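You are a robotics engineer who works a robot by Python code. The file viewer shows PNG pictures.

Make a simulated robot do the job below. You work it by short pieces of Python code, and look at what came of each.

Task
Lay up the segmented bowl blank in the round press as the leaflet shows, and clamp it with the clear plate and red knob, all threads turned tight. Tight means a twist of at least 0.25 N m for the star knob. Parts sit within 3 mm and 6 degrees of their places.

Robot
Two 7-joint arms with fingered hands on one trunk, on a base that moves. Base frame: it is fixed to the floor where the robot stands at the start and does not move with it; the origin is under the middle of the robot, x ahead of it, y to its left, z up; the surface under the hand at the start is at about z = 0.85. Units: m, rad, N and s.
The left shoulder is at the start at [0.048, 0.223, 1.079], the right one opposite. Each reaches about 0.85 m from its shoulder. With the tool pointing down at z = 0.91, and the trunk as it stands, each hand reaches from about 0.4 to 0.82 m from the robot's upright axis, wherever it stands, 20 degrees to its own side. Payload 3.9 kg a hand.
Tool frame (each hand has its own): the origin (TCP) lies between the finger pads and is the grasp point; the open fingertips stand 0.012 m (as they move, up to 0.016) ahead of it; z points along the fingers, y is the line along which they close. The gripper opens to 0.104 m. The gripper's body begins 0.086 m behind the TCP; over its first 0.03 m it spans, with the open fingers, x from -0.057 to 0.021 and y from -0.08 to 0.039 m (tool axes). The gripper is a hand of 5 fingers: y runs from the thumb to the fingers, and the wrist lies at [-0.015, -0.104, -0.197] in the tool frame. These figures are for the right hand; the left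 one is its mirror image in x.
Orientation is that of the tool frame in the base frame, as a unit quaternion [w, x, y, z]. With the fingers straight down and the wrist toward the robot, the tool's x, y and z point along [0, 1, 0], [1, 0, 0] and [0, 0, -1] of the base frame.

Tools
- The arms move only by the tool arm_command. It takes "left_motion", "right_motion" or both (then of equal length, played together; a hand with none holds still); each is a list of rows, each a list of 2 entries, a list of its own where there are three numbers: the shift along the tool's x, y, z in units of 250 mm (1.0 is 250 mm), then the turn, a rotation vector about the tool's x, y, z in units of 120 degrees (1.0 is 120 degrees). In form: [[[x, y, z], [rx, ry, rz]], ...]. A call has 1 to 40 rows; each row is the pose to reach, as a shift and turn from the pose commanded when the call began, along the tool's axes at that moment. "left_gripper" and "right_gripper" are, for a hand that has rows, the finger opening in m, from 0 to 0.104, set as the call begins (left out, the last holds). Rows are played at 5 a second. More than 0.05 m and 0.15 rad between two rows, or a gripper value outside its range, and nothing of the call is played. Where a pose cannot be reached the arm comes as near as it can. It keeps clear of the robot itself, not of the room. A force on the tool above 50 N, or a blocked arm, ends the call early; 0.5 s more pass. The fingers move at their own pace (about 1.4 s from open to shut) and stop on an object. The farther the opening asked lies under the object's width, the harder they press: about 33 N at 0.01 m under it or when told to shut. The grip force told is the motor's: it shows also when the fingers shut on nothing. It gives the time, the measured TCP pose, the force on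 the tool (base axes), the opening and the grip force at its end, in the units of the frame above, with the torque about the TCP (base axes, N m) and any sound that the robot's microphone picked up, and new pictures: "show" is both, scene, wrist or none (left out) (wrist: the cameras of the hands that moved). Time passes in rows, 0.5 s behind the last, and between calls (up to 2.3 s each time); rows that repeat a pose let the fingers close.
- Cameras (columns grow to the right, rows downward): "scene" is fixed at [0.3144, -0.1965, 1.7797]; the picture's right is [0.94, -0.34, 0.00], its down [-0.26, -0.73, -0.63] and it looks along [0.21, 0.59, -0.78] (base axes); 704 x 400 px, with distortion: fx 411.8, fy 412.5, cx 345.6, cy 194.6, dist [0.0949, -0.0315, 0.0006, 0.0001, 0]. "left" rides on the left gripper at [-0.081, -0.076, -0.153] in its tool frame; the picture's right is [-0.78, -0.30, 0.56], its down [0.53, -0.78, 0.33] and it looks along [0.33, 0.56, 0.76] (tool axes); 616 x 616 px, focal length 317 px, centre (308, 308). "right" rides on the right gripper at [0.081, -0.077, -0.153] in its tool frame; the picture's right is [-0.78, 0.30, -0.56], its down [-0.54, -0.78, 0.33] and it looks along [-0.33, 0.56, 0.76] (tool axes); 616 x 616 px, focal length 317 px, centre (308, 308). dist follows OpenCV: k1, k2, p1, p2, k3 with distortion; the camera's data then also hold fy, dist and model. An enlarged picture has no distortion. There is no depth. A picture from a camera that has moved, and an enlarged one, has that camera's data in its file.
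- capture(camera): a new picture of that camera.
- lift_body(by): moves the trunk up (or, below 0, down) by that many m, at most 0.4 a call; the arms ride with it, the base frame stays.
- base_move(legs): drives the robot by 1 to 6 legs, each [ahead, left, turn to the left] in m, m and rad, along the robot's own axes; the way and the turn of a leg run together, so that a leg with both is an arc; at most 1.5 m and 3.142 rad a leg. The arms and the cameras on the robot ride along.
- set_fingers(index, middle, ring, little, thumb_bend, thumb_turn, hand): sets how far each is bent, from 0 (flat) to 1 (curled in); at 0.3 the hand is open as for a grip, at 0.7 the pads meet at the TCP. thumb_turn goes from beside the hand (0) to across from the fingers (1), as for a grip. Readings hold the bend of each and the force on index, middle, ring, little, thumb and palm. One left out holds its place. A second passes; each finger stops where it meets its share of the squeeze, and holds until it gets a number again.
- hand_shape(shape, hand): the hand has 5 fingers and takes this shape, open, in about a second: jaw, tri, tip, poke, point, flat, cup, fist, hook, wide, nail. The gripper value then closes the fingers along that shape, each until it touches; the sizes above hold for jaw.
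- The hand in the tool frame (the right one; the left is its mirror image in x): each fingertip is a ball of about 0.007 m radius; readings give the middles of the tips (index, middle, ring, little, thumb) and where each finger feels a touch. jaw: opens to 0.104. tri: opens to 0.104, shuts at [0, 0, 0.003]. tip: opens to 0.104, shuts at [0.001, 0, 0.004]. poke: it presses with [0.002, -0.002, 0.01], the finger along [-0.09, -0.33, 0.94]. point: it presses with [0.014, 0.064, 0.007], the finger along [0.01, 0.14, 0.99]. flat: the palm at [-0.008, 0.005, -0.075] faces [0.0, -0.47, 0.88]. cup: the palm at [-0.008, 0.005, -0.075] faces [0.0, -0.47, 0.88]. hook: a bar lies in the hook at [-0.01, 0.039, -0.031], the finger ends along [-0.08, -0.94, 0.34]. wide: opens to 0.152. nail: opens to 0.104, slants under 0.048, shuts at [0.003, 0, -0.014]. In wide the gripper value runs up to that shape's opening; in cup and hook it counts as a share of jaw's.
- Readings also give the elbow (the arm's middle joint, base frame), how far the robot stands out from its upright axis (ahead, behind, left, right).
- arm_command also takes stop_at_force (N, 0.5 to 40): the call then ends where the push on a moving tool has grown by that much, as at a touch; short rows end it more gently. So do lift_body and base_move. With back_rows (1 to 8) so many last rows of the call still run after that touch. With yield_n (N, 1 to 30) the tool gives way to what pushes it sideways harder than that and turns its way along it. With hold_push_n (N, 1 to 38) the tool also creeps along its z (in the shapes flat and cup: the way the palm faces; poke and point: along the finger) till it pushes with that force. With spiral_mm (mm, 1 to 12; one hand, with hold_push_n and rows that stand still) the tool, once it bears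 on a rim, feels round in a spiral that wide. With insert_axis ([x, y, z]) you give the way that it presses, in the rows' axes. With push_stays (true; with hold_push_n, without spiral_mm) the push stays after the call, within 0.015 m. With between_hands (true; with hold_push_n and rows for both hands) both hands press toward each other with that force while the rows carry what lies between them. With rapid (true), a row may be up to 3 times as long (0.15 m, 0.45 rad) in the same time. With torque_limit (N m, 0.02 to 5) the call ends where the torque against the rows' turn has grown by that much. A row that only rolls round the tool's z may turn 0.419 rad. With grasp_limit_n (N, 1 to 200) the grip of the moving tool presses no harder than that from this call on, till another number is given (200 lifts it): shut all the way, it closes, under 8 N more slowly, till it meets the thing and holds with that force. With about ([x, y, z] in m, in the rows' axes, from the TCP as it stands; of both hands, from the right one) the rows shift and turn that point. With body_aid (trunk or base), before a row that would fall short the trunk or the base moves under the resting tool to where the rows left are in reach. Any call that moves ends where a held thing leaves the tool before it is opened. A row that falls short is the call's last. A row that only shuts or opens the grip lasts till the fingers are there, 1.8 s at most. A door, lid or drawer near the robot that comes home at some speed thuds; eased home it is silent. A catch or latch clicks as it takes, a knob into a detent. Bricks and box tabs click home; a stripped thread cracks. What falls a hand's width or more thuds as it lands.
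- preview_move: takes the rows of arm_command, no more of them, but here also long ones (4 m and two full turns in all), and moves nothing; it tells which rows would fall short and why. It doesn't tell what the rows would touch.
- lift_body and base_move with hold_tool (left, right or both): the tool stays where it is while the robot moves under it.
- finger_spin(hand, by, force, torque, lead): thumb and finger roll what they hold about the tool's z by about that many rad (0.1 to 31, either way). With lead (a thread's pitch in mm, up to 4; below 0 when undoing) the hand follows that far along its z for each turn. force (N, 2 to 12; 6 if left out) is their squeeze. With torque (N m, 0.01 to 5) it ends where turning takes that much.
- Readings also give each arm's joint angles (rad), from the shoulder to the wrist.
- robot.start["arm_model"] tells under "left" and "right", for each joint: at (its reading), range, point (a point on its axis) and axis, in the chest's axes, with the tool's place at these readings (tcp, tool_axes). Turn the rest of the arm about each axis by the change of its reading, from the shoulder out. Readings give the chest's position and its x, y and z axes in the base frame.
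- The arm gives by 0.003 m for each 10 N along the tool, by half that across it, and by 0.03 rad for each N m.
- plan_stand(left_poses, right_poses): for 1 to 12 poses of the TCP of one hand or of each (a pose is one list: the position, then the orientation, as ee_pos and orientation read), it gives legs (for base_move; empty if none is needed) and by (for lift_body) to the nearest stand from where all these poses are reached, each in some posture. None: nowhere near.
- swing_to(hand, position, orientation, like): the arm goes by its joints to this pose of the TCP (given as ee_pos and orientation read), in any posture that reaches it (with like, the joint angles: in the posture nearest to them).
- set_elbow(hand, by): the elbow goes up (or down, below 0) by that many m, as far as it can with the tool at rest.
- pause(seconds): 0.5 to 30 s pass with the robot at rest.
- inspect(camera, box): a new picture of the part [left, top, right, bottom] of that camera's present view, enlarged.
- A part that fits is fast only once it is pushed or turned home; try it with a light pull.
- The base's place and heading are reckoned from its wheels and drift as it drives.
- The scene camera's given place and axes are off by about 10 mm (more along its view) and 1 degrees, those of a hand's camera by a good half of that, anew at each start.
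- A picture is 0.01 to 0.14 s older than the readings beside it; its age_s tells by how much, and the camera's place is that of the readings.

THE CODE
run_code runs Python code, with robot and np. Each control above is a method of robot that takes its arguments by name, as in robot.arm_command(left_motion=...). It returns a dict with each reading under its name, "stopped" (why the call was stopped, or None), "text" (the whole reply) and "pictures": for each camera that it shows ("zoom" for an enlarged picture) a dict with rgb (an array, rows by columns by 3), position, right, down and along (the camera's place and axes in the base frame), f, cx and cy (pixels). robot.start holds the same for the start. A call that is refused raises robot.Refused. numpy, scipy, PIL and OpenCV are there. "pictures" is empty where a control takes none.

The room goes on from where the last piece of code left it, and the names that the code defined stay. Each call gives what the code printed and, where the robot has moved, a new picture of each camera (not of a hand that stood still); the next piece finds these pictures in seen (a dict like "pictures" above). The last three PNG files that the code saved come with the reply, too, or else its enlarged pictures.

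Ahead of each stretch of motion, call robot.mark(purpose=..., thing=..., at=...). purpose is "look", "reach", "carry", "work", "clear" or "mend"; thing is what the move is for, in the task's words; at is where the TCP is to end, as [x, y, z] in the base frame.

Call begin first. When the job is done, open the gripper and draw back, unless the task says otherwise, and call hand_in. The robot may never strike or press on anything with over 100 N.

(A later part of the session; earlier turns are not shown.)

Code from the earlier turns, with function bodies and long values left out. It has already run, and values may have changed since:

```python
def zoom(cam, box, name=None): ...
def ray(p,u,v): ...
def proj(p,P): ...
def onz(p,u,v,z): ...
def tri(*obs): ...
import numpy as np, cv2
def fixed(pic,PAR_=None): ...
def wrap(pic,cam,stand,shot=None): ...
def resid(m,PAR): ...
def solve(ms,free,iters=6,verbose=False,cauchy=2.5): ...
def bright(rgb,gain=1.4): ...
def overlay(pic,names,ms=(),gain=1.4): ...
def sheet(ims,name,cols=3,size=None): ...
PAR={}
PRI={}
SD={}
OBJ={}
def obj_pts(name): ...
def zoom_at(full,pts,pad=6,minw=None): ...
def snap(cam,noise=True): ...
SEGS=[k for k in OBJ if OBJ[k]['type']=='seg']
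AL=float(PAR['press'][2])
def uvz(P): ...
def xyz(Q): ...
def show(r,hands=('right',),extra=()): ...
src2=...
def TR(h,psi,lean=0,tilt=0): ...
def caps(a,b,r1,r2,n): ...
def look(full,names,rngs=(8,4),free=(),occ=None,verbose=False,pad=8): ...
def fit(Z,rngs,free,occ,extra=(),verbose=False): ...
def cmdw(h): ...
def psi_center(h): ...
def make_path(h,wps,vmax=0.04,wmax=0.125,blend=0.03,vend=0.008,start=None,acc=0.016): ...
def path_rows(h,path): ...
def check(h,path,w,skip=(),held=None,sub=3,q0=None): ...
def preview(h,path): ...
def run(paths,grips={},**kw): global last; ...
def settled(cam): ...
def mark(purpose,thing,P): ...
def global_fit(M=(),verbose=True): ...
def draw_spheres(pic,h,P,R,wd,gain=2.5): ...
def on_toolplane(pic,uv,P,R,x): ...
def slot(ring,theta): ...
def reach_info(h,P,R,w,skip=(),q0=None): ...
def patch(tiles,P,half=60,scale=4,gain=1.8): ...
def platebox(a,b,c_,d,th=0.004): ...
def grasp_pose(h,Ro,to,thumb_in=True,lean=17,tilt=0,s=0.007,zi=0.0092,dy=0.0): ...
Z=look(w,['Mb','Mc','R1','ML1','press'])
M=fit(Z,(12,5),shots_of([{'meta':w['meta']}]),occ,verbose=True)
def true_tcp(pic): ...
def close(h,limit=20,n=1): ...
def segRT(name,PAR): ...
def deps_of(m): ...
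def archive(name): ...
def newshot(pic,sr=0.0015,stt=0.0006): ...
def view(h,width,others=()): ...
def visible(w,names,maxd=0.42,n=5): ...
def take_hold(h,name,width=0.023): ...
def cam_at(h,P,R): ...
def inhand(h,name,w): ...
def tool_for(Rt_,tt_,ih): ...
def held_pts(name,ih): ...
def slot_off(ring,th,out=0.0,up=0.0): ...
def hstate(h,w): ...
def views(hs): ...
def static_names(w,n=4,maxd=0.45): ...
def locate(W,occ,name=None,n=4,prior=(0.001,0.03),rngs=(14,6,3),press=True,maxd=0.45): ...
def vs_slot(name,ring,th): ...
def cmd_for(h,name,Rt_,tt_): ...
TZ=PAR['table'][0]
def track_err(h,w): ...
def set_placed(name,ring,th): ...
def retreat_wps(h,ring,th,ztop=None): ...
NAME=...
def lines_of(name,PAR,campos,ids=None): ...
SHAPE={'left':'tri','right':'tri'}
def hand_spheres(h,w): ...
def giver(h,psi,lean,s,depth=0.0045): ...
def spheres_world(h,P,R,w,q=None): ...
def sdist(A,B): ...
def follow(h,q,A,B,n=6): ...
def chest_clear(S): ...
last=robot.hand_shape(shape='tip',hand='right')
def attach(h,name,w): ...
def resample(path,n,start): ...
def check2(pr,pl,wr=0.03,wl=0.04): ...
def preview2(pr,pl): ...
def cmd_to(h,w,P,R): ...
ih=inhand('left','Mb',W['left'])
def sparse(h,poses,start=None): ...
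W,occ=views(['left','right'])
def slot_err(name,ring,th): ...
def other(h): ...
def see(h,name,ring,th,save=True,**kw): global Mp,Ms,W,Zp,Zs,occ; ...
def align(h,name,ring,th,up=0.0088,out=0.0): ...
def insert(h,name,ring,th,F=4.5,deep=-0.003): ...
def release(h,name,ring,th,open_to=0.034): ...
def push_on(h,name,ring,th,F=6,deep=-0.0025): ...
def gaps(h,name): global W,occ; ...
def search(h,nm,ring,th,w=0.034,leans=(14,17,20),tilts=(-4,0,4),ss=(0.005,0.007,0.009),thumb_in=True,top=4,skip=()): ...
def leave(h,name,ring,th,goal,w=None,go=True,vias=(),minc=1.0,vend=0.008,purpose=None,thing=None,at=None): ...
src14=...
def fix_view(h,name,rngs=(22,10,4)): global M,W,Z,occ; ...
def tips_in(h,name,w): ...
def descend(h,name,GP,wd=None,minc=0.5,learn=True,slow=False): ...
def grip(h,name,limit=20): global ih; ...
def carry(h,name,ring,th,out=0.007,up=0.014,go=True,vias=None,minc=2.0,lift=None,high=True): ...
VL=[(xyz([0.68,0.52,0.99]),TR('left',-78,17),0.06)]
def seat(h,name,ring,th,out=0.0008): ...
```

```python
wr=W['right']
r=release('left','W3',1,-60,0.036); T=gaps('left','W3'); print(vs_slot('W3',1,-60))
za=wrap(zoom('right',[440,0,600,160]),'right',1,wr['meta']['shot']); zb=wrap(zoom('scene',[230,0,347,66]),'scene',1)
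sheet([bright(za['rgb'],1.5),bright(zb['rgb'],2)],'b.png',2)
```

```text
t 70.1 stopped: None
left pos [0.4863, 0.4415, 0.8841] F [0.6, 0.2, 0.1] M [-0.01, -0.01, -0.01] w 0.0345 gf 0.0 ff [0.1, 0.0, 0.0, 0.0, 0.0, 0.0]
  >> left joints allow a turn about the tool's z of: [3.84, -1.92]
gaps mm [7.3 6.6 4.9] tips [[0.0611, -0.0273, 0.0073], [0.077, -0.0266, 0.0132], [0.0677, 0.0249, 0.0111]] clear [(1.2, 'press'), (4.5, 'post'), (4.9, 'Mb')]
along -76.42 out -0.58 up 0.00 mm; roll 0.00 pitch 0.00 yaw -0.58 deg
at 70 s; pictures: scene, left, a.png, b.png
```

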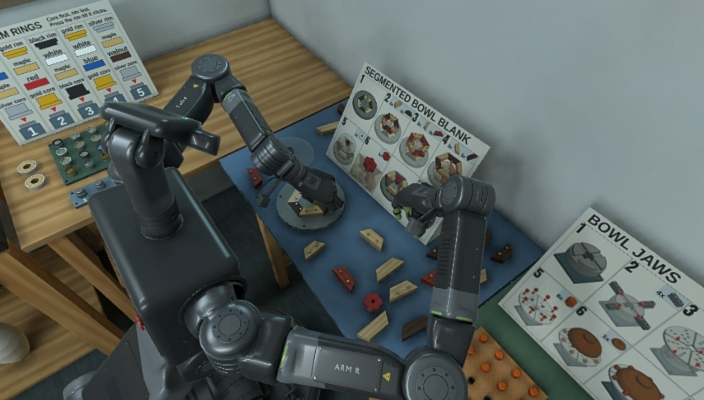

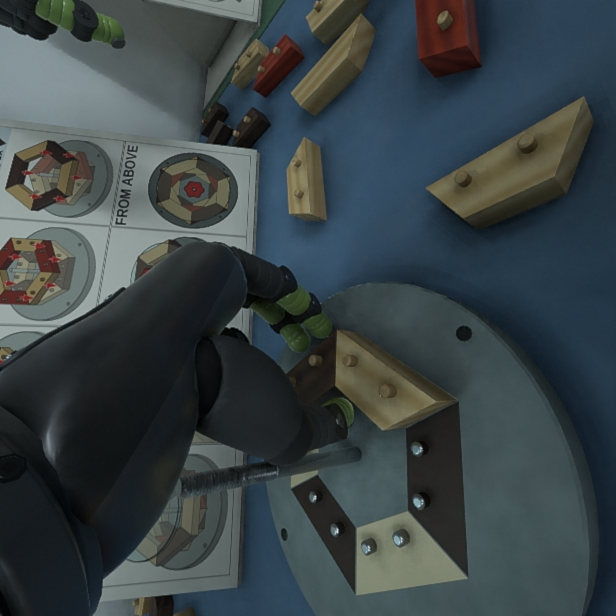

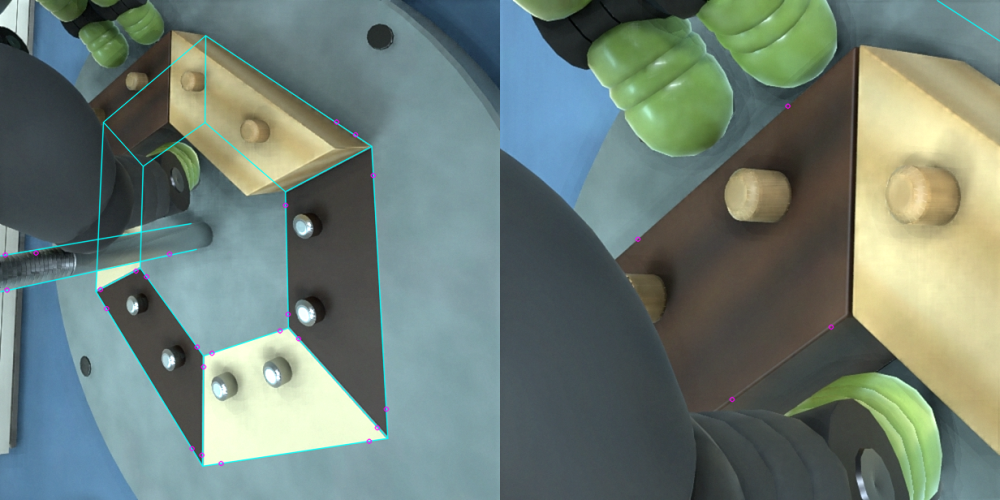

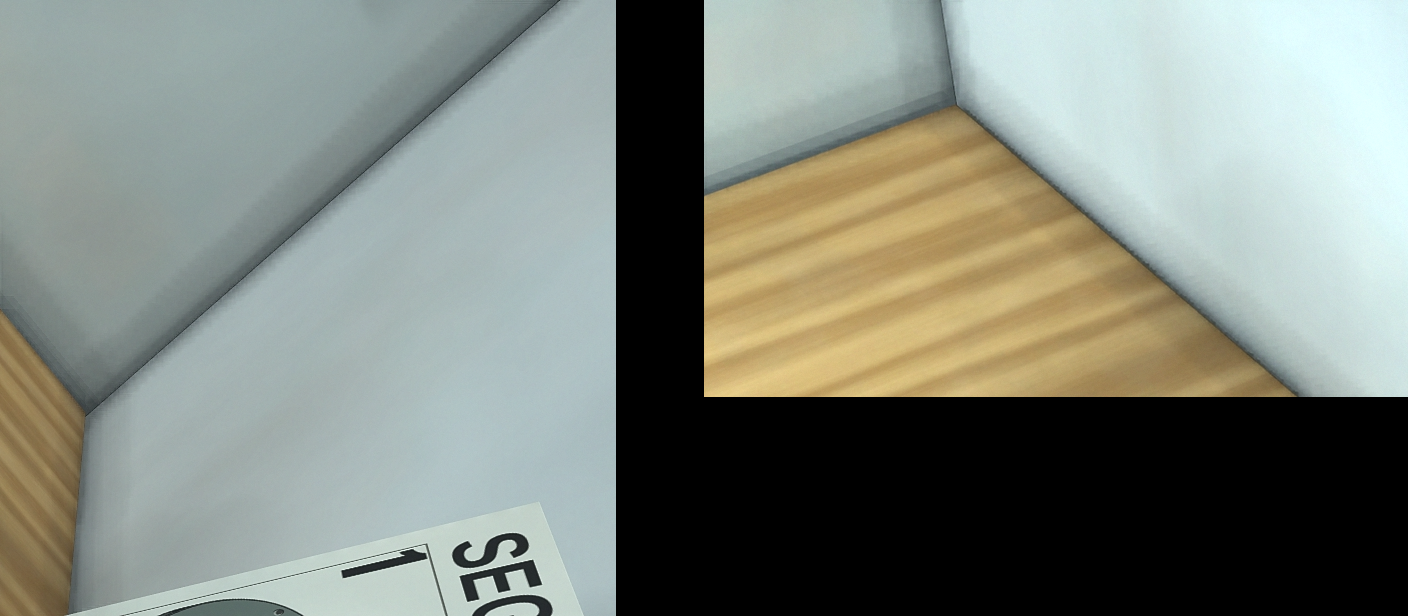

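```python
def set_placed(name,ring,th):
    Ro,to=segRT(name,PAR); OBJ[name].update(held=None,level=ring-1,slot=(ring,th)); Rs,ts=slot(ring,th); a=np.arctan2(Rs[1,1],Rs[0,1])
    b=np.arctan2(Ro[1,1],Ro[0,1]); b+=2*np.pi*np.round((a-b)/(2*np.pi))
    PAR['o_'+name]=np.array([to[0],to[1],b]); PRI['o_'+name]=(np.array([ts[0],ts[1],a]),[0.0005,0.0005,0.012])
Rs,ts=slot_off(1,-60,0,0); PAR['o_W3'][:2]=(ts-0.0004*Rs[:,0])[:2]; set_placed('W3',1,-60); set_placed('Mb',1,-120); print(vs_slot('W3',1,-60))
def az(pic,pts):
    out=[]
    for uv in pts:
        o,d=ray(fixed(pic),*uv); o,d=uvz(o),uvz(d); out.append((o[:2],d[:2]/np.linalg.norm(d[:2])))
    return out
rays=az(za,[(87,414),(560,0)])+az(zb,[(253,104),(237,0)]); A=np.zeros((2,2));b=np.zeros(2)
for o,d in rays: Mm=np.eye(2)-np.outer(d,d);A+=Mm;b+=Mm@o
print('wall corner',np.linalg.solve(A,b),[np.degrees(np.arctan2(d[1],d[0])).round(2) for o,d in rays],uvz(onz(fixed(zb),253,104,TZ)),uvz(onz(fixed(zb),595,396,TZ)),uvz(onz(fixed(za),87,414,TZ)))
search('left','Mf',1,0,w=0.031,leans=(-12,-15,-18),tilts=(-7,-5,-3,0),ss=(-0.005,-0.007,-0.009,-0.011),top=8)
```

```text
along -0.40 out -0.00 up 0.00 mm; roll 0.00 pitch 0.00 yaw -0.58 deg
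wall corner [0.97387196 1.26263934] [np.float64(73.13), np.float64(73.08), np.float64(64.89), np.float64(64.89)] [0.96921975 1.25276058 0.8517765 ] [0.97008574 0.83202361 0.8517765 ] [0.96955274 1.25039222 0.8517765 ]
Mf (0.6, -12, -3, -0.009, [(0.6, 'wall'), (1.2, 'WL3')], [(1.5, 'post'), (19.8, 'table')])
Mf (0.5, -15, -3, -0.007, [(0.5, 'wall'), (1.2, 'WL3')], [(0.7, 'post'), (19.8, 'table')])
Mf (0.5, -18, -5, -0.011, [(0.5, 'WL3'), (1.3, 'wall')], [(4.7, 'post'), (19.9, 'table')])
Mf (0.3, -12, -3, -0.011, [(0.3, 'wall'), (1.5, 'WL3')], [(3.3, 'post'), (19.8, 'table')])
Mf (0.3, -15, -5, -0.011, [(0.3, 'WL3'), (1.6, 'wall')], [(3.8, 'post'), (19.7, 'table')])
Mf (0.3, -15, -3, -0.009, [(0.3, 'wall'), (1.5, 'WL3')], [(2.5, 'post'), (19.8, 'table')])
Mf (0.3, -18, -3, -0.007, [(0.3, 'wall'), (1.5, 'WL3')], [(1.7, 'post'), (19.8, 'table')])
Mf (0.2, -12, -5, -0.011, [(0.2, 'WL3'), (1.9, 'wall')], [(2.8, 'post'), (19.6, 'table')])
at 70 s; pictures: none, as the robot has not moved
```

```python
W,occ=views(['left','right']); Zs,Ms,_,_=locate(W,occ,None); sc=snap('scene')
Pt,Rt=true_tcp(W['left']); wd=last['left_grip_width']
pts=np.array([Pt,Pt+Rt@[0,0.05,-0.04],Pt+Rt@[0.04,0.03,-0.07],Pt+Rt@[-0.02,0.03,-0.07]])
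z1=zoom_at(sc,pts); z2=zoom_at(W['right'],pts,pad=10)
def up2(z,s=2):
    d=dict(z); d.pop('_sm',None); d.update(rgb=cv2.resize(z['rgb'],None,fx=s,fy=s,interpolation=cv2.INTER_CUBIC),f=z['f']*s,cx=z['cx']*s+0.5,cy=z['cy']*s+0.5); return d
z1=up2(z1)
def draw_some(pic,h,P,R,wd,idx,gain=2.5):
    im=bright(pic['rgb'],gain).copy(); fp=fixed(pic)
    for s in hand_spheres(h,wd)[idx]:
        X=R@s[:3]+P; d=(X-fp['position'])@fp['along']; uv=proj(fp,X)
        cv2.circle(im,(int(uv[0]),int(uv[1])),int(fp['f']*s[3]/d),(255,0,0),1); cv2.drawMarker(im,(int(uv[0]),int(uv[1])),(255,0,0),0,5)
    return im
idx=[5,9,13,19,23,27,47,51,59,63]
sheet([draw_some(z1,'left',Pt,Rt,wd,idx)[:,300:1100],draw_some(z2,'left',Pt,Rt,wd,idx)],'a.png',2)
print(((fixed(z1)['position']-Pt)@Rt).round(2),((fixed(z2)['position']-Pt)@Rt).round(2))
```

```text
[('press', 'l', 12, 2.3), ('Mb', 'l', 4, 2.7), ('Ma', 'l', 9, 2.3), ('W3', 'l', 2, 1.6), ('Mc', 'l', 9, 1.3), ('press', 'r', 6, 0.9), ('Md', 'r', 3, 0.4), ('ML1', 'r', 7, 0.4), ('R2', 'r', 7, 1.2), ('R1', 'r', 9, 1.1)]
shots [[-0.7, -2.4, -0.4, 0.4, 1.1, 0.6], [-0.9, -0.2, -2.4, 0.6, -0.9, -0.9]]
[-0.29  0.32 -1.03] [-0.08  0.27 -0.31]
at 70 s; pictures: a.png
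```

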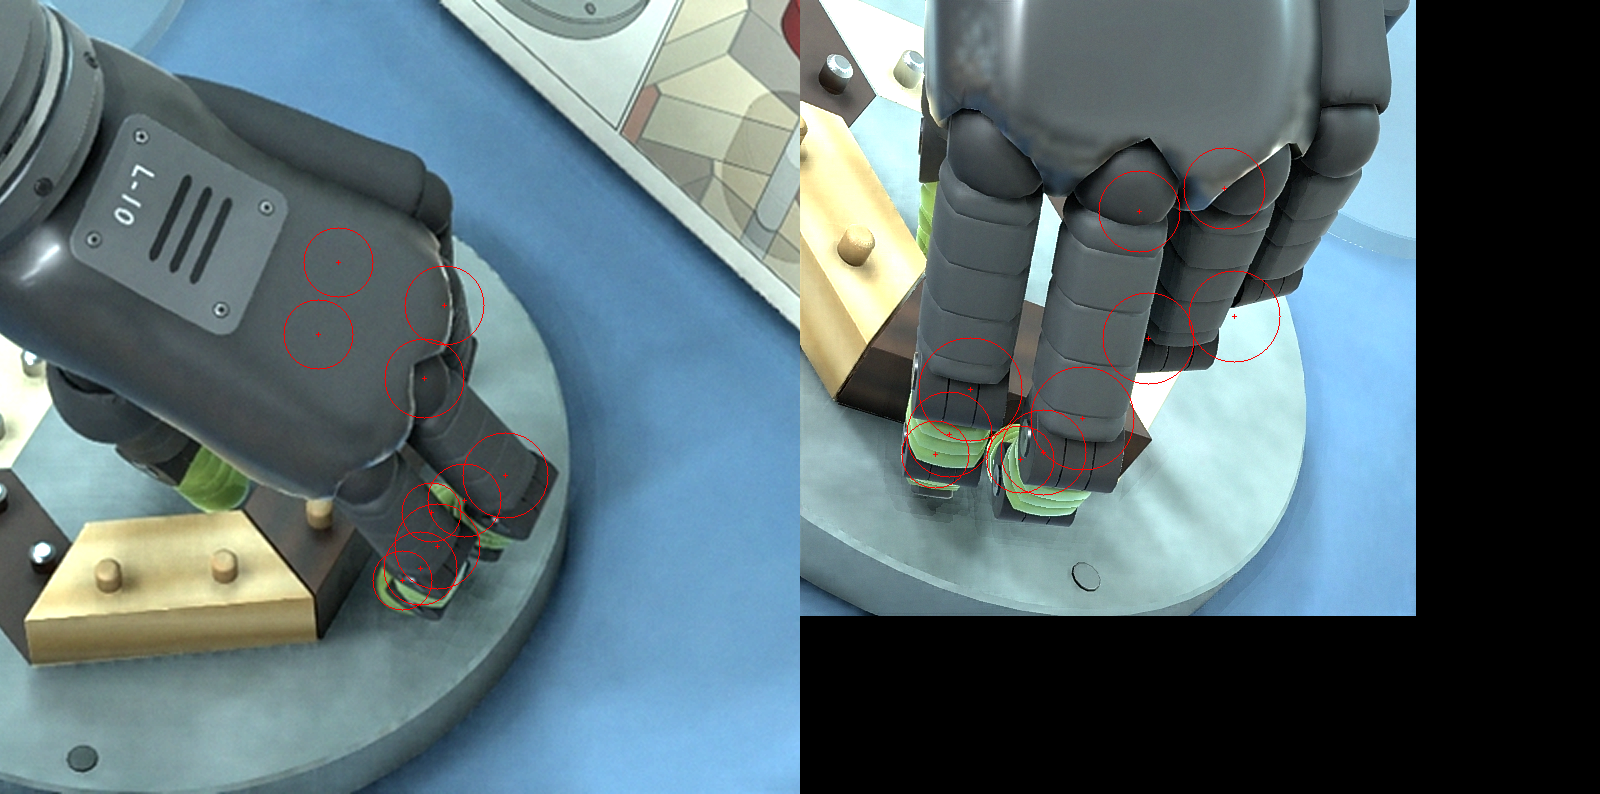

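```python
for nm,a,b in [('mPIP',(793,521),(227,441)),('iPIP',(710,580),(116,368))]:
    P,e=tri((fixed(z1),*a),(fixed(z2),*b)); print(nm,(Rt.T@(P-Pt)).round(4),e)
print('mDIP',on_toolplane(z2,(197,478),Pt,Rt,0.001).round(4))
for nm,uv,x in [('ring',(375,352),0.0275),('little',(468,286),0.043),('ring b',(375,352),0.029)]: print(nm,on_toolplane(z2,uv,Pt,Rt,x).round(4))
# ring knuckle: where the ray passes 0.045 from the finger's root
o,d=ray(fixed(z2),375,350); o=Rt.T@(o-Pt); d=Rt.T@d
for t in np.arange(0.36,0.41,0.01): print((o+d*t).round(4),end=' ')
```

```text
mPIP [ 0.0005  0.0482 -0.0331] [0.0001, 0.0001]
iPIP [-0.0193  0.0371 -0.037 ] [0.0001, 0.0001]
mDIP [ 0.001   0.0354 -0.0051]
ring [ 0.0275  0.0349 -0.044 ]
little [ 0.043   0.0284 -0.0556]
ring b [ 0.029   0.0315 -0.0402]
[ 0.0245  0.0413 -0.0518] [ 0.0273  0.035  -0.0446] [ 0.0301  0.0287 -0.0374] [ 0.0329  0.0223 -0.0302] [ 0.0357  0.016  -0.023 ]
at 70 s; pictures: none, as the robot has not moved
```

```python
src15=r'''
def hand_spheres(h,w):
    y=w/2+0.0068; tipsh=SHAPE[h]=='tip'
    def iw(a,b,c): return float(np.interp(w,[0.0,0.026,0.0394,0.104],[a-(b-a)*1.9,a,b,c]))
    S=[]
    fing=[([0.014,0.027,-0.075],[0.008 if tipsh else 0.011,iw(0.036,0.039,0.044),-0.036],[0.004 if tipsh else 0.0095,iw(0.028,0.033,0.053),-0.012],[0.001 if tipsh else 0.0089,y,0.0036])]
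    if tipsh: fing.append(([-0.009,0.032,-0.076],[-0.009,0.022,-0.027],[-0.009,-0.003,-0.030],[-0.009,-0.004,-0.048]))
    else: fing.append(([-0.009,0.032,-0.076],[-0.009,iw(0.046,0.0495,0.065),-0.034],[-0.009,iw(0.032,0.037,0.065),-0.009],[-0.0086,y,0.0034]))
    for mcp,pip,dip,tip in fing: S+=[caps(mcp,pip,0.0105,0.009,6),caps(pip,dip,0.009,0.0083,4),caps(dip,tip,0.0083,0.007,4)]
    b=[0,-0.025,-0.083]; f=[0,-0.029,-0.062]; m=[0,-0.042,-0.050]; ip=[0,iw(-0.034,-0.0377,-0.053),-0.0205]; tip=[0,-y,0.0022]
    S+=[caps(b,f,0.016,0.0165,3),caps(f,m,0.0165,0.012,3),caps(m,ip,0.0105,0.0095,5),caps(ip,tip,0.0095,0.007,4)]
    for x,z in ((-0.029,0),(-0.044,-0.010)):
        S+=[caps([x,0.028,-0.077+z],[x,0.022,-0.034+z],0.0105,0.009,5),caps([x,0.022,-0.034+z],[x,-0.004,-0.037+z],0.009,0.008,4),caps([x,-0.004,-0.037+z],[x,-0.007,-0.054+z],0.008,0.007,3)]
    for x in (0.006,-0.017,-0.04):
        S.append(caps([x,0.022,-0.085],[-0.015+(x+0.015)*0.6,-0.045,-0.125],0.018,0.022,6))
    S.append(caps([-0.015,-0.055,-0.135],[-0.015,-0.104,-0.197],0.04,0.056,4))
    S.append(caps([0.085,-0.085,-0.165],[0.03,-0.085,-0.175],0.026,0.015,3))
    S=np.vstack(S)
    if h=='left': S[:,0]*=-1
    return S
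def grasp_pose(h,Ro,to,thumb_in=True,lean=17,tilt=0,s=0.007,zi=None,dy=0.0):
    n=np.arctan2(Ro[1,1],Ro[0,1]); psi=np.degrees(n-AL)+(180 if thumb_in else 0); sg=1 if h=='right' else -1
    R=TR(h,psi,lean,tilt); F=TR(h,psi)
    P=to+s*F[:,0]*sg+dy*F[:,1]-R@np.array([0,0,0.003])
    if SHAPE[h]=='tip':
        T=np.array([[sg*0.001,0.0198,0.0042],[0,-0.0198,0.0028]])@R.T+P; P[2]+=to[2]+(zi or 0.0112)-T[:,2].mean()
    else:
        T=np.array([[sg*0.0089,0.0198,0.0038],[-sg*0.0086,0.0198,0.0036],[0,-0.0198,0.0025]])@R.T+P
        P[2]+=to[2]+(zi or max(0.0092,0.0115-0.5*np.ptp(T[:,2])))-T[:,2].min()
    return P,R
def tipidx(h): return [0,4] if SHAPE[h]=='tip' else [0,1,4]
'''
exec(src15)
exec(src14.replace("[[0,1,4]]","[tipidx(h)]").replace("min(ff[0],ff[1],ff[4])>2","min(ff[i] for i in tipidx(h))>2").replace("r[h+'_grip_width']>0.017","r[h+'_grip_width']>0.014"))
exec(src2[src2.index('def env_clear'):src2.index('def clearance')].replace("box_dist(Q,np.array([0.86,-0.40,1.0]),np.eye(3),np.array([0.11,0.245,0.15]))","box_dist(P,*LEAFBOX2)").replace('0.975','0.972'))
SHAPE['left']='tip'
search('left','Mf',1,0,w=0.033,leans=(-12,-16,-20),tilts=(-2,0,2,4),ss=(-0.005,-0.007,-0.009),top=5)
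search('right','W1',1,60,w=0.033,leans=(17,22,27,32),tilts=(-4,0,4),ss=(0.002,0.005,0.008),top=5)
search('right','W2',1,180,w=0.033,leans=(22,27,32,37),tilts=(0,3,6),ss=(0.0,0.003,0.006),top=5)
GP=dict(lean=-16,tilt=2,s=-0.007); print(reach_info('left',*grasp_pose('left',*segRT('Mf',PAR),**GP),0.033,skip=('table',)))
SHAPE['left']='tri'
```

```text
Mf (4.2, -16, 2, -0.009, [(4.2, 'wall'), (4.4, 'WL3')], [(4.5, 'post'), (21.2, 'table')])
Mf (3.8, -20, 2, -0.007, [(3.8, 'wall'), (4.2, 'WL3')], [(4.2, 'post'), (20.7, 'W3')])
Mf (3.6, -20, 2, -0.009, [(3.6, 'wall'), (4.4, 'WL3')], [(6.0, 'post'), (21.3, 'table')])
Mf (3.4, -16, 0, -0.009, [(3.4, 'WL3'), (7.2, 'wall')], [(3.8, 'post'), (22.0, 'table')])
Mf (3.2, -20, 0, -0.009, [(3.2, 'WL3'), (6.6, 'wall')], [(5.2, 'post'), (22.0, 'table')])
W1 (2.2, 17, 0, 0.008, [(2.2, 'leaflet'), (2.5, 'R2')], [(3.3, 'post'), (21.7, 'table')])
W1 (2.1, 22, 0, 0.008, [(2.1, 'R2'), (2.3, 'leaflet')], [(5.0, 'post'), (21.7, 'table')])
W1 (1.5, 27, 0, 0.008, [(1.5, 'R2'), (2.3, 'leaflet')], [(6.7, 'post'), (21.6, 'table')])
W1 (1.3, 22, 4, 0.008, [(1.3, 'leaflet'), (3.8, 'R2')], [(6.6, 'post'), (20.1, 'table')])
W1 (1.3, 27, 4, 0.008, [(1.3, 'leaflet'), (3.6, 'R2')], [(8.2, 'post'), (20.2, 'table')])
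W2 (2.1, 32, 3, 0.006, [(2.1, 'WL2'), (2.2, 'leaflet2')], [(5.1, 'Mb'), (7.3, 'post')])
W2 (2.1, 37, 3, 0.0, [(2.1, 'WL2'), (3.0, 'leaflet2')], [(3.9, 'post'), (8.5, 'Mb')])
W2 (1.7, 27, 6, 0.006, [(1.7, 'WL2'), (3.5, 'leaflet2')], [(5.3, 'Mb'), (7.5, 'post')])
W2 (1.7, 32, 6, 0.0, [(1.7, 'WL2'), (6.0, 'leaflet2')], [(4.3, 'post'), (9.5, 'Mb')])
W2 (1.6, 37, 3, 0.003, [(1.6, 'WL2'), (4.9, 'leaflet2')], [(6.0, 'post'), (6.3, 'Mb')])
(True, array([ 1.65,  0.49, -1.55,  0.41,  1.98, -0.99, -0.26]), 'sw 0.625', [(3.3, 'Mf'), (4.1, 'WL3'), (4.4, 'wall'), (31.8, 'ML3')])
at 70 s; pictures: none, as the robot has not moved
```

```python
def shape(h,s):
    global last
    last=robot.hand_shape(shape=s,hand=h); SHAPE[h]=s
SHAPE['left']='tip'; GP=dict(lean=-15,tilt=1,s=-0.009); Pg,Rg=grasp_pose('left',*segRT('Mf',PAR),**GP); SHAPE['left']='tri'
mid=(xyz([0.70,0.54,1.0]),TR('left',-35,0))
p1=leave('left','W3',1,-60,[mid],go=False)
SHAPE['left']='tip'
p2=make_path('left',[(Pg+xyz([-0.025,0.012,0.085]),Rg,0.03),(Pg+xyz([-0.003,0,0.03]),Rg)],start=mid,vend=0.005)
qm=reach_info('left',*mid,0.04)[1]
print(check('left',p2,0.034,q0=qm),check('left',p2[:5],0.104,q0=qm)[0][:2],preview('left',p1[::2]+p2+[(Pg,Rg)]))
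SHAPE['left']='tri'
```

```text
13 ([(1.8, 'W3', 0), (2.6, 'Mb', 0), (7.1, 'post', 0), (20.5, 'table', 0), (61.2, 'Mc', 0)], 'ikfail 0', array([ 1.92,  1.16, -1.49,  1.77,  1.71, -1.18,  0.01])) every row is in reach
([(8.8, 'wall', 9), (14.8, 'Mf', 9), (20.8, 'WL3', 9), (33.8, 'table', 9), (40.2, 'ML3', 9)], 'ikfail 0', array([ 1.69,  0.55, -1.53,  0.54,  1.89, -1.  , -0.16])) [(34.5, 'leaflet', 1), (71.1, 'wall', 4)] every row is in reach
at 70 s; pictures: scene
```

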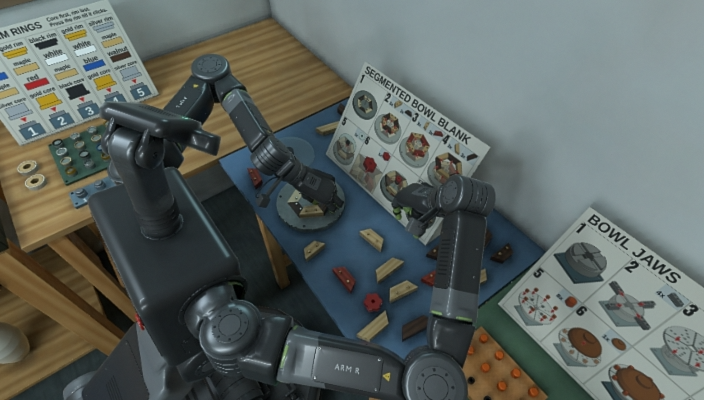

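```python
p1=leave('left','W3',1,-60,[mid],purpose='reach',thing=NAME['Mf'],at=Pg,vend=0.015)
shape('left','tip')
p2=make_path('left',[(Pg+xyz([-0.025,0.012,0.085]),Rg,0.03),(Pg+xyz([-0.004,0,0.03]),Rg)],vend=0.005)
r=run({'left':p2},{'left':0.034}); show(r,('left',),extra=('joint angles','fingertips'))
w,k=fix_view('left','Mf'); print(track_err('left',w)); print(tips_in('left','Mf',w).round(4))
sheet([overlay(z,[n],M,2) for n,z in Z[:3]],'a.png',3,size=500)
```

```text
12 ([(1.8, 'W3', 0), (2.7, 'Mb', 0), (7.1, 'post', 0), (20.7, 'table', 0), (61.3, 'Mc', 0)], 'ikfail 0', array([ 1.92,  1.16, -1.5 ,  1.77,  1.71, -1.18,  0.01])) every row is in reach
t 73.8 stopped: None
left pos [0.5336, 0.7069, 1.0012] F [-0.1, 0.5, 1.2] M [-0.03, -0.02, 0.01] w 0.0347 gf 0.1 ff [0.0, 0.1, 0.0, 0.0, 0.0, 0.0]
   joint angles [1.885, 1.154, -1.436, 1.773, 1.695, -1.206, 0.028]
  >> left joints allow a turn about the tool's z of: [2.269, -3.316]
t 77.1 stopped: None
left pos [0.7278, 0.8019, 0.896] F [-0.5, 0.1, 0.2] M [0.02, -0.03, 0.01] w 0.0339 gf 0.0 ff [0.0, 0.0, 0.0, 0.0, 0.1, 0.1]
   joint angles [1.681, 0.576, -1.459, 0.597, 1.808, -1.019, -0.119]
   fingertips [[0.0005, 0.0242, 0.0043], [0.0088, -0.0041, -0.0467], [0.0251, -0.0064, -0.0549], [0.0359, -0.008, -0.0625], [0.0005, -0.0251, 0.0031]]
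  >> left joints allow a turn about the tool's z of: [0.175, -1.047]
[('Mf', 'l', 7, 0.4), ('WL3', 'l', 2, 0.4)]
shot [ 0.1  0.5 -0.3 -0.4  0.2 -1.5]
('true-cmd', array([-0.21,  1.23, -0.33]), array([-2.1,  5. , -1.7]), 'pic-cmd', array([0.22, 1.06, 1.2 ]), array([-2.2,  4.5, -1.4]), 'read-cmd', (array([-0.9,  1.3, -0.1]), array([-1.6,  3.8, -3.1])))
[[ 0.0097 -0.0201  0.0393]
 [ 0.0104  0.0291  0.0415]]
at 77 s; pictures: scene, left, a.png
```

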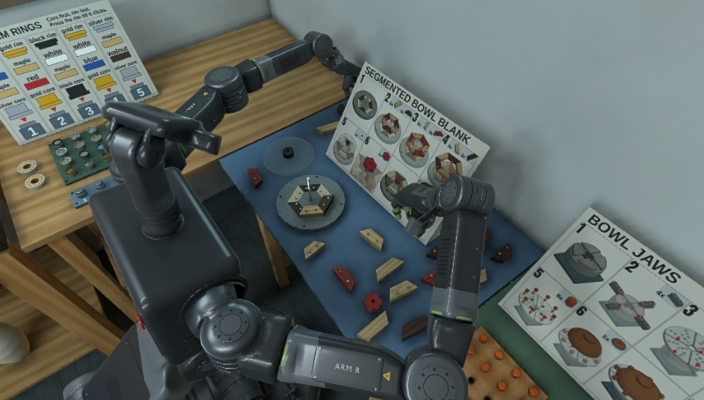

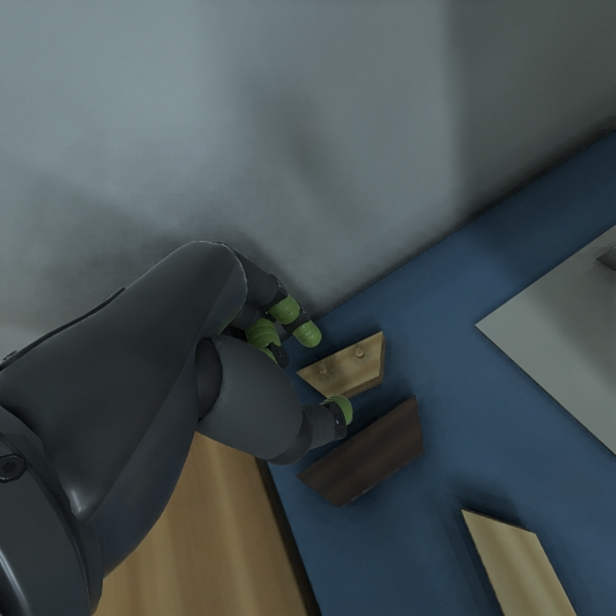

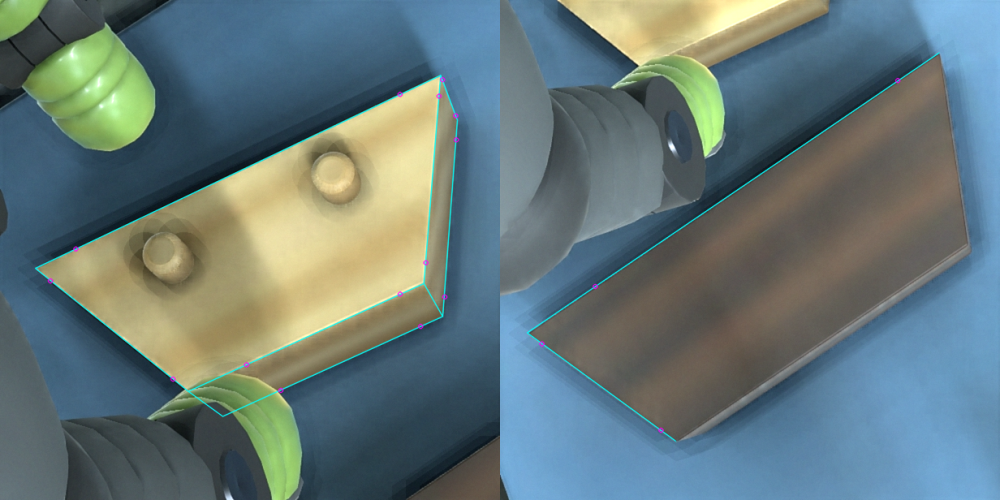

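```python
T=descend('left','Mf',GP,slow=True)
assert T[:,2].min()>0.007 and T[:,2].max()<0.015 and abs(T[0,0])<0.013
grip('left','Mf',18)
```

```text
[('Mf', 'l', 7, 0.4), ('WL3', 'l', 2, 0.4)]
shot [ 0.1  0.5 -0.3 -0.4  0.2 -1.5]
corr [ 0.2 -1.2  0.3] [(3.8, 'Mf'), (3.8, 'WL3'), (5.8, 'wall')]
t 78.6 stopped: None
left pos [0.7332, 0.8023, 0.8668] F [0.1, 0.2, -0.7] M [0.01, 0.03, 0.01] w 0.0339 gf 0.1 ff [0.0, 0.0, 0.0, 0.0, 0.0, 0.0]
  >> left joints allow a turn about the tool's z of: [0.175, -1.047]
[('Mf', 'l', 8, 0.3), ('WL3', 'l', 2, 0.6)]
shot [-0.3 -0.2  0.7  0.4 -0.  -1.7]
tips [[0.0105, -0.0245, 0.0097], [0.0108, 0.0248, 0.0114]] [(3.5, 'Mf'), (3.8, 'WL3'), (3.8, 'table')]
t 79.9 stopped: None
left pos [0.7332, 0.8022, 0.867] F [0.2, -0.4, 0.0] M [0.0, 0.03, -0.02] w 0.0225 gf 18.0 ff [15.5, 0.0, 0.1, 0.0, 15.6, 0.0]
  >> left joints allow a turn about the tool's z of: [0.175, -1.047]
[('WL3', 'l', 2, 0.2)]
[('Mf', 'l', 8, 4.0)]
moved by grip (along,across,deg) [-0.9  -0.99] -1.65
free fit - table fit [-1.09  0.08  2.25] [ 0.61  1.03 -0.04] sd [ 0.13  0.14  0.48 10.13  6.86  3.68] res 1.0
tips [[0.0095, -0.0164, 0.0111], [0.0102, 0.0188, 0.0122]]
at 80 s; pictures: scene, left, a.png
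```

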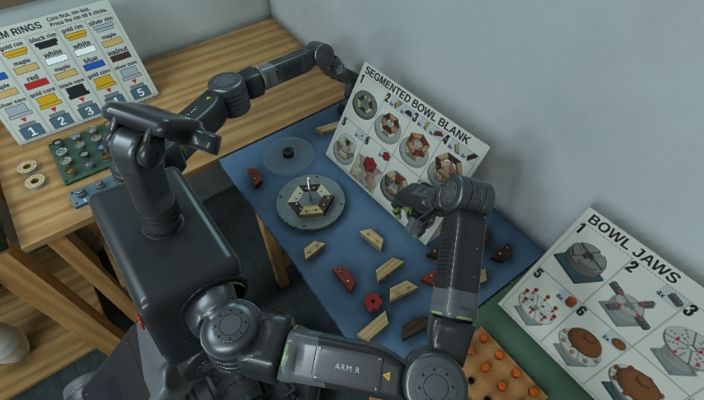

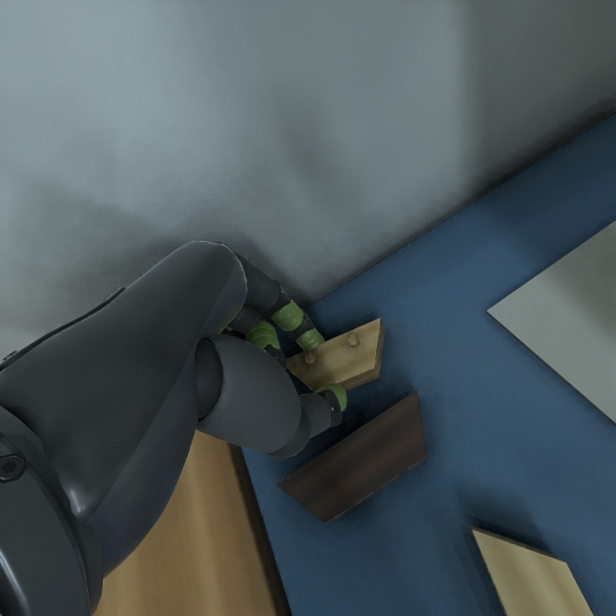

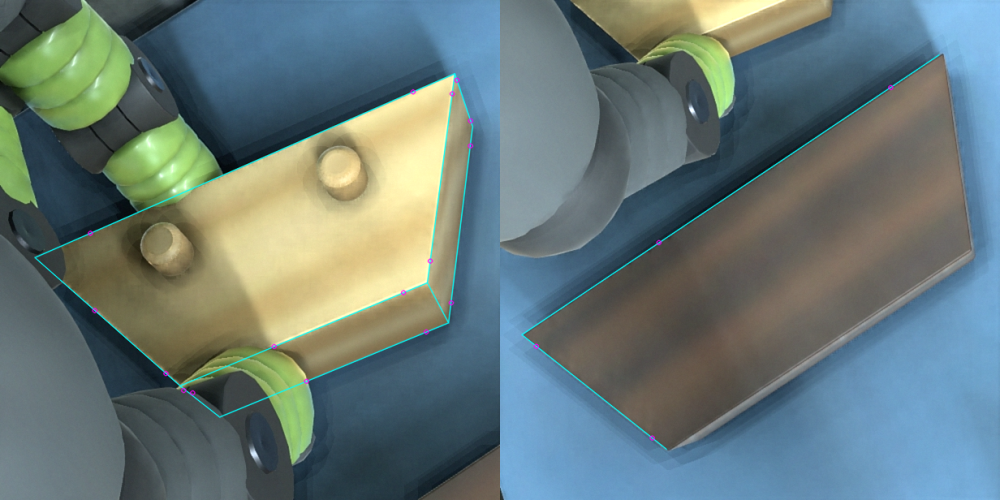

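```python
PAR['o_Mf']=OBJ['Mf']['free0'].copy(); w=snap('left'); PAR['shot_%d'%w['meta']['shot']]=PAR['shot_%d'%OBJ['Mf']['held']['shot']].copy(); OBJ['Mf']['held']=w['meta']; ih=inhand('left','Mf',w)
exec(open('/dev/null').read())
import inspect as _i
def carry(h,name,ring,th,out=0.007,up=0.014,go=True,vias=None,minc=2.0,lift=None,high=True):
    P0,R0_=cmdw(h); zt=PAR['press'][3]+0.094+0.022; z0=slot(ring,th)[1][2]
    Ph,Rh=tool_for(*slot_off(ring,th,out,up),ih); Pv,Rv=tool_for(*slot_off(ring,th,out+0.010,up+0.025),ih)
    wps=[(P0+([0,0,0.05] if lift is None else lift),R0_,0.025)]+list(vias or [])
    if high:
        Pv0,Rv0=tool_for(*slot_off(ring,th,0.032,zt-z0+0.01),ih); wps.append((Pv0,Rv0,0.03))
    path=make_path(h,wps+[(Pv,Rv,0.015),(Ph,Rh)],vend=0.005,acc=0.014)
    ck=check(h,path,0.024,held=held_pts(name,ih),skip=('table','held-table')); pv=preview(h,path)
    oh=other(h); still=[cmdw(oh)]*len(path); c2=check2(*((path,still) if h=='right' else (still,path)))
    print(len(path),ck,pv,c2[:4])
    if not go: return path
    assert ck[0][0][0]>minc and pv.startswith('every') and c2[1]>0.02
    mark('carry',NAME[name],Ph-[0,0,up]); r=run({h:path}); show(r,(h,),extra=('joint angles',))
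    assert r['stopped'] is None and r[h+'_gripper_force']>10 and r[h+'_grip_width']>0.012
    return see(h,name,ring,th,prior=(0.0015,0.04),rngs=(22,10,4))
e,a=carry('left','Mf',1,0,lift=xyz([-0.003,0,0.05]),vias=[(xyz([0.74,0.57,0.99]),TR('left',-5,-15),0.05)],minc=3)
```

```text
17 ([(4.7, 'held-W3', 16), (6.7, 'wall', 0), (8.8, 'WL3', 0), (8.8, 'post', 16), (14.0, 'held-press', 16)], 'ikfail 0', array([ 1.81,  0.86, -1.68,  2.33,  0.93, -1.24,  1.71])) every row is in reach ('arms', np.float64(0.209), 'chest', np.float64(0.142))
t 84.3 stopped: None
left pos [0.5071, 0.5051, 0.897] F [0.0, 0.2, 0.3] M [-0.01, -0.01, 0.01] w 0.0218 gf 18.3 ff [15.1, 0.1, 0.1, 0.0, 15.1, 0.0]
   joint angles [1.817, 0.857, -1.693, 2.325, 0.944, -1.243, 1.712]
  >> left joints allow a turn about the tool's z of: [0.873, -1.571]
[('press', 'l', 12, 2.1), ('ML3', 'l', 0, None), ('press', 'r', 12, 4.4), ('Md', 'r', 3, 0.4), ('ML1', 'r', 7, 0.5), ('R2', 'r', 7, 0.9), ('R1', 'r', 9, 1.1)]
shots [[-0.0, 1.3, 1.5, -0.7, -0.6, -0.8], [0.5, -0.3, -0.2, 0.3, 0.1, 0.6]]
[('Mf', 'l', 6, 1.0), ('Mf', 'r', 5, 0.9)]
inhand change [  0.57  -0.82   0.28 -29.54 -13.98 -43.46] sd [0.09 0.11 0.21 6.2  3.61 2.73]
>> along -0.16 out 7.60 up 13.27 mm; roll 1.30 pitch 0.04 yaw 3.05 deg
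at 84 s; pictures: scene, left, a.png
```

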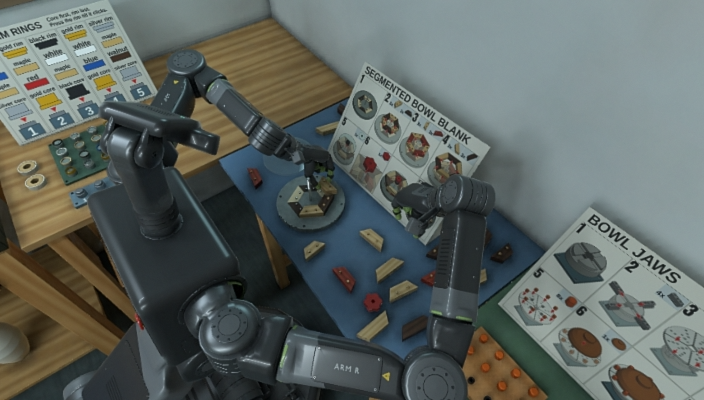

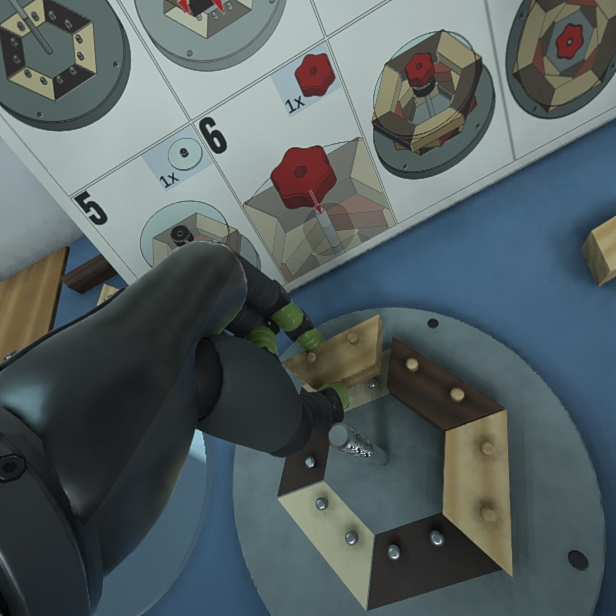

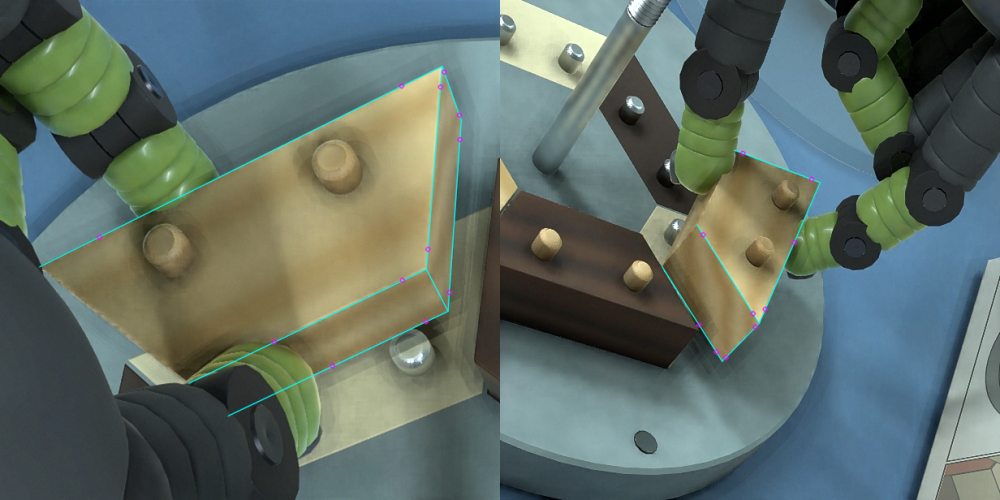

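```python
def visible(w,names,maxd=0.42,n=5):
    fp=fixed(w); out=[]
    for nm in names:
        c=obj_pts(nm).mean(0); d=c-fp['position']
        if d@fp['along']<0.05: continue
        uv=proj(fp,c); x=uv[0] if w['meta']['cam']=='right' else 616-uv[0]
        if 30<uv[0]<586 and 30<uv[1]<586 and np.linalg.norm(d)<maxd and not (x>350 and 240<uv[1]<450) and not (x>470 and uv[1]>270): out.append((np.linalg.norm(d),nm))
    return [nm for d,nm in sorted(out)[:n]]
def locate(W,occ,name=None,n=4,prior=(0.001,0.03),rngs=(14,6,3),press=True,maxd=0.45):
    Zs=[];Zp=[]
    for h,w in W.items():
        placed=visible(w,[k for k in SEGS if OBJ[k].get('slot') and OBJ[k].get('held') is None and OBJ[k]['level']>=max(OBJ[j]['level'] for j in SEGS)-1],0.6,6)
        Zs+=look(w,(['press'] if press else [])+list(dict.fromkeys(placed+static_names(w,n,maxd))))
        if name: Zp+=look(w,[name])
    ks=['shot_%d'%w['meta']['shot'] for w in W.values() if w['meta']['shot'] is not None]
    pl=list({'o_'+n_ for n_,z in Zs if n_!='press' and OBJ[n_].get('slot')})
    old={k:PRI[k] for k in pl}
    for k in pl: PRI[k]=(PAR[k].copy(),[0.0002,0.0002,0.005])
    Ms=fit(Zs,rngs[:-1],ks,occ); Ms=fit(Zs,rngs[-1:],ks+pl,occ)
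    print('lines',{h:sum(len(m['lines']) for m in Ms if m['meta']['cam']==h) for h in W},'maxres',max(float(np.abs(resid(m,PAR)).max()) for m in Ms if m['lines']).__round__(1),'shots',[(PAR[k]*1000).round(1).tolist() for k in ks])
    Mp=[]
    if name:
        v0=PAR['o_'+name].copy(); PRI['o_'+name]=(v0,[prior[0]]*3+[prior[1]]*3)
        Mp=fit(Zp,(14,6,3),['o_'+name],occ,verbose=True); solve(Ms+Mp,ks+pl+['o_'+name],3)
        print('inhand change',((PAR['o_'+name]-v0)*1000).round(1),'sd',(SD['o_'+name]*1000).round(2))
    PRI.update(old)
    return Zs,Ms,Zp,Mp
e,a=seat('left','Mf',1,0)
```

```text
t 85.6 stopped: None
left pos [0.5017, 0.5036, 0.8918] F [0.7, 1.6, 0.6] M [0.01, -0.02, 0.02] w 0.0229 gf 17.7 ff [15.7, 0.0, 0.0, 0.1, 15.6, 0.0]
  >> left joints allow a turn about the tool's z of: [0.873, -1.571]
lines {'left': 15, 'right': 44} maxres 3.7 shots [[-1.2, -0.7, 0.5, 0.4, -0.2, -1.2], [0.5, -0.4, -0.4, 0.3, 0.1, 0.7]]
[('Mf', 'l', 8, 1.8), ('Mf', 'r', 6, 1.1)]
inhand change [ 0.6  0.1 -0.5 49.4 36.6 68.6] sd [0.09 0.11 0.19 6.66 4.06 2.67]
>> along 0.22 out 0.39 up 8.79 mm; roll -1.16 pitch 0.58 yaw -5.15 deg
Traceback (most recent call last):
  File "code81", line 28, in <module>
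    e,a=seat('left','Mf',1,0)
        ~~~~^^^^^^^^^^^^^^^^^
  File "code71", line 3, in seat
    assert np.abs(e[:2]).max()<0.0025 and abs(a[2])<3 and e[2]>0.0055
           ^^^^^^^^^^^^^^^^^^^^^^^^^^^^^^^^^^^^^^^^^^^^^^^^^^^^^^^^^^
AssertionError
at 86 s; pictures: scene, left, a.png
```

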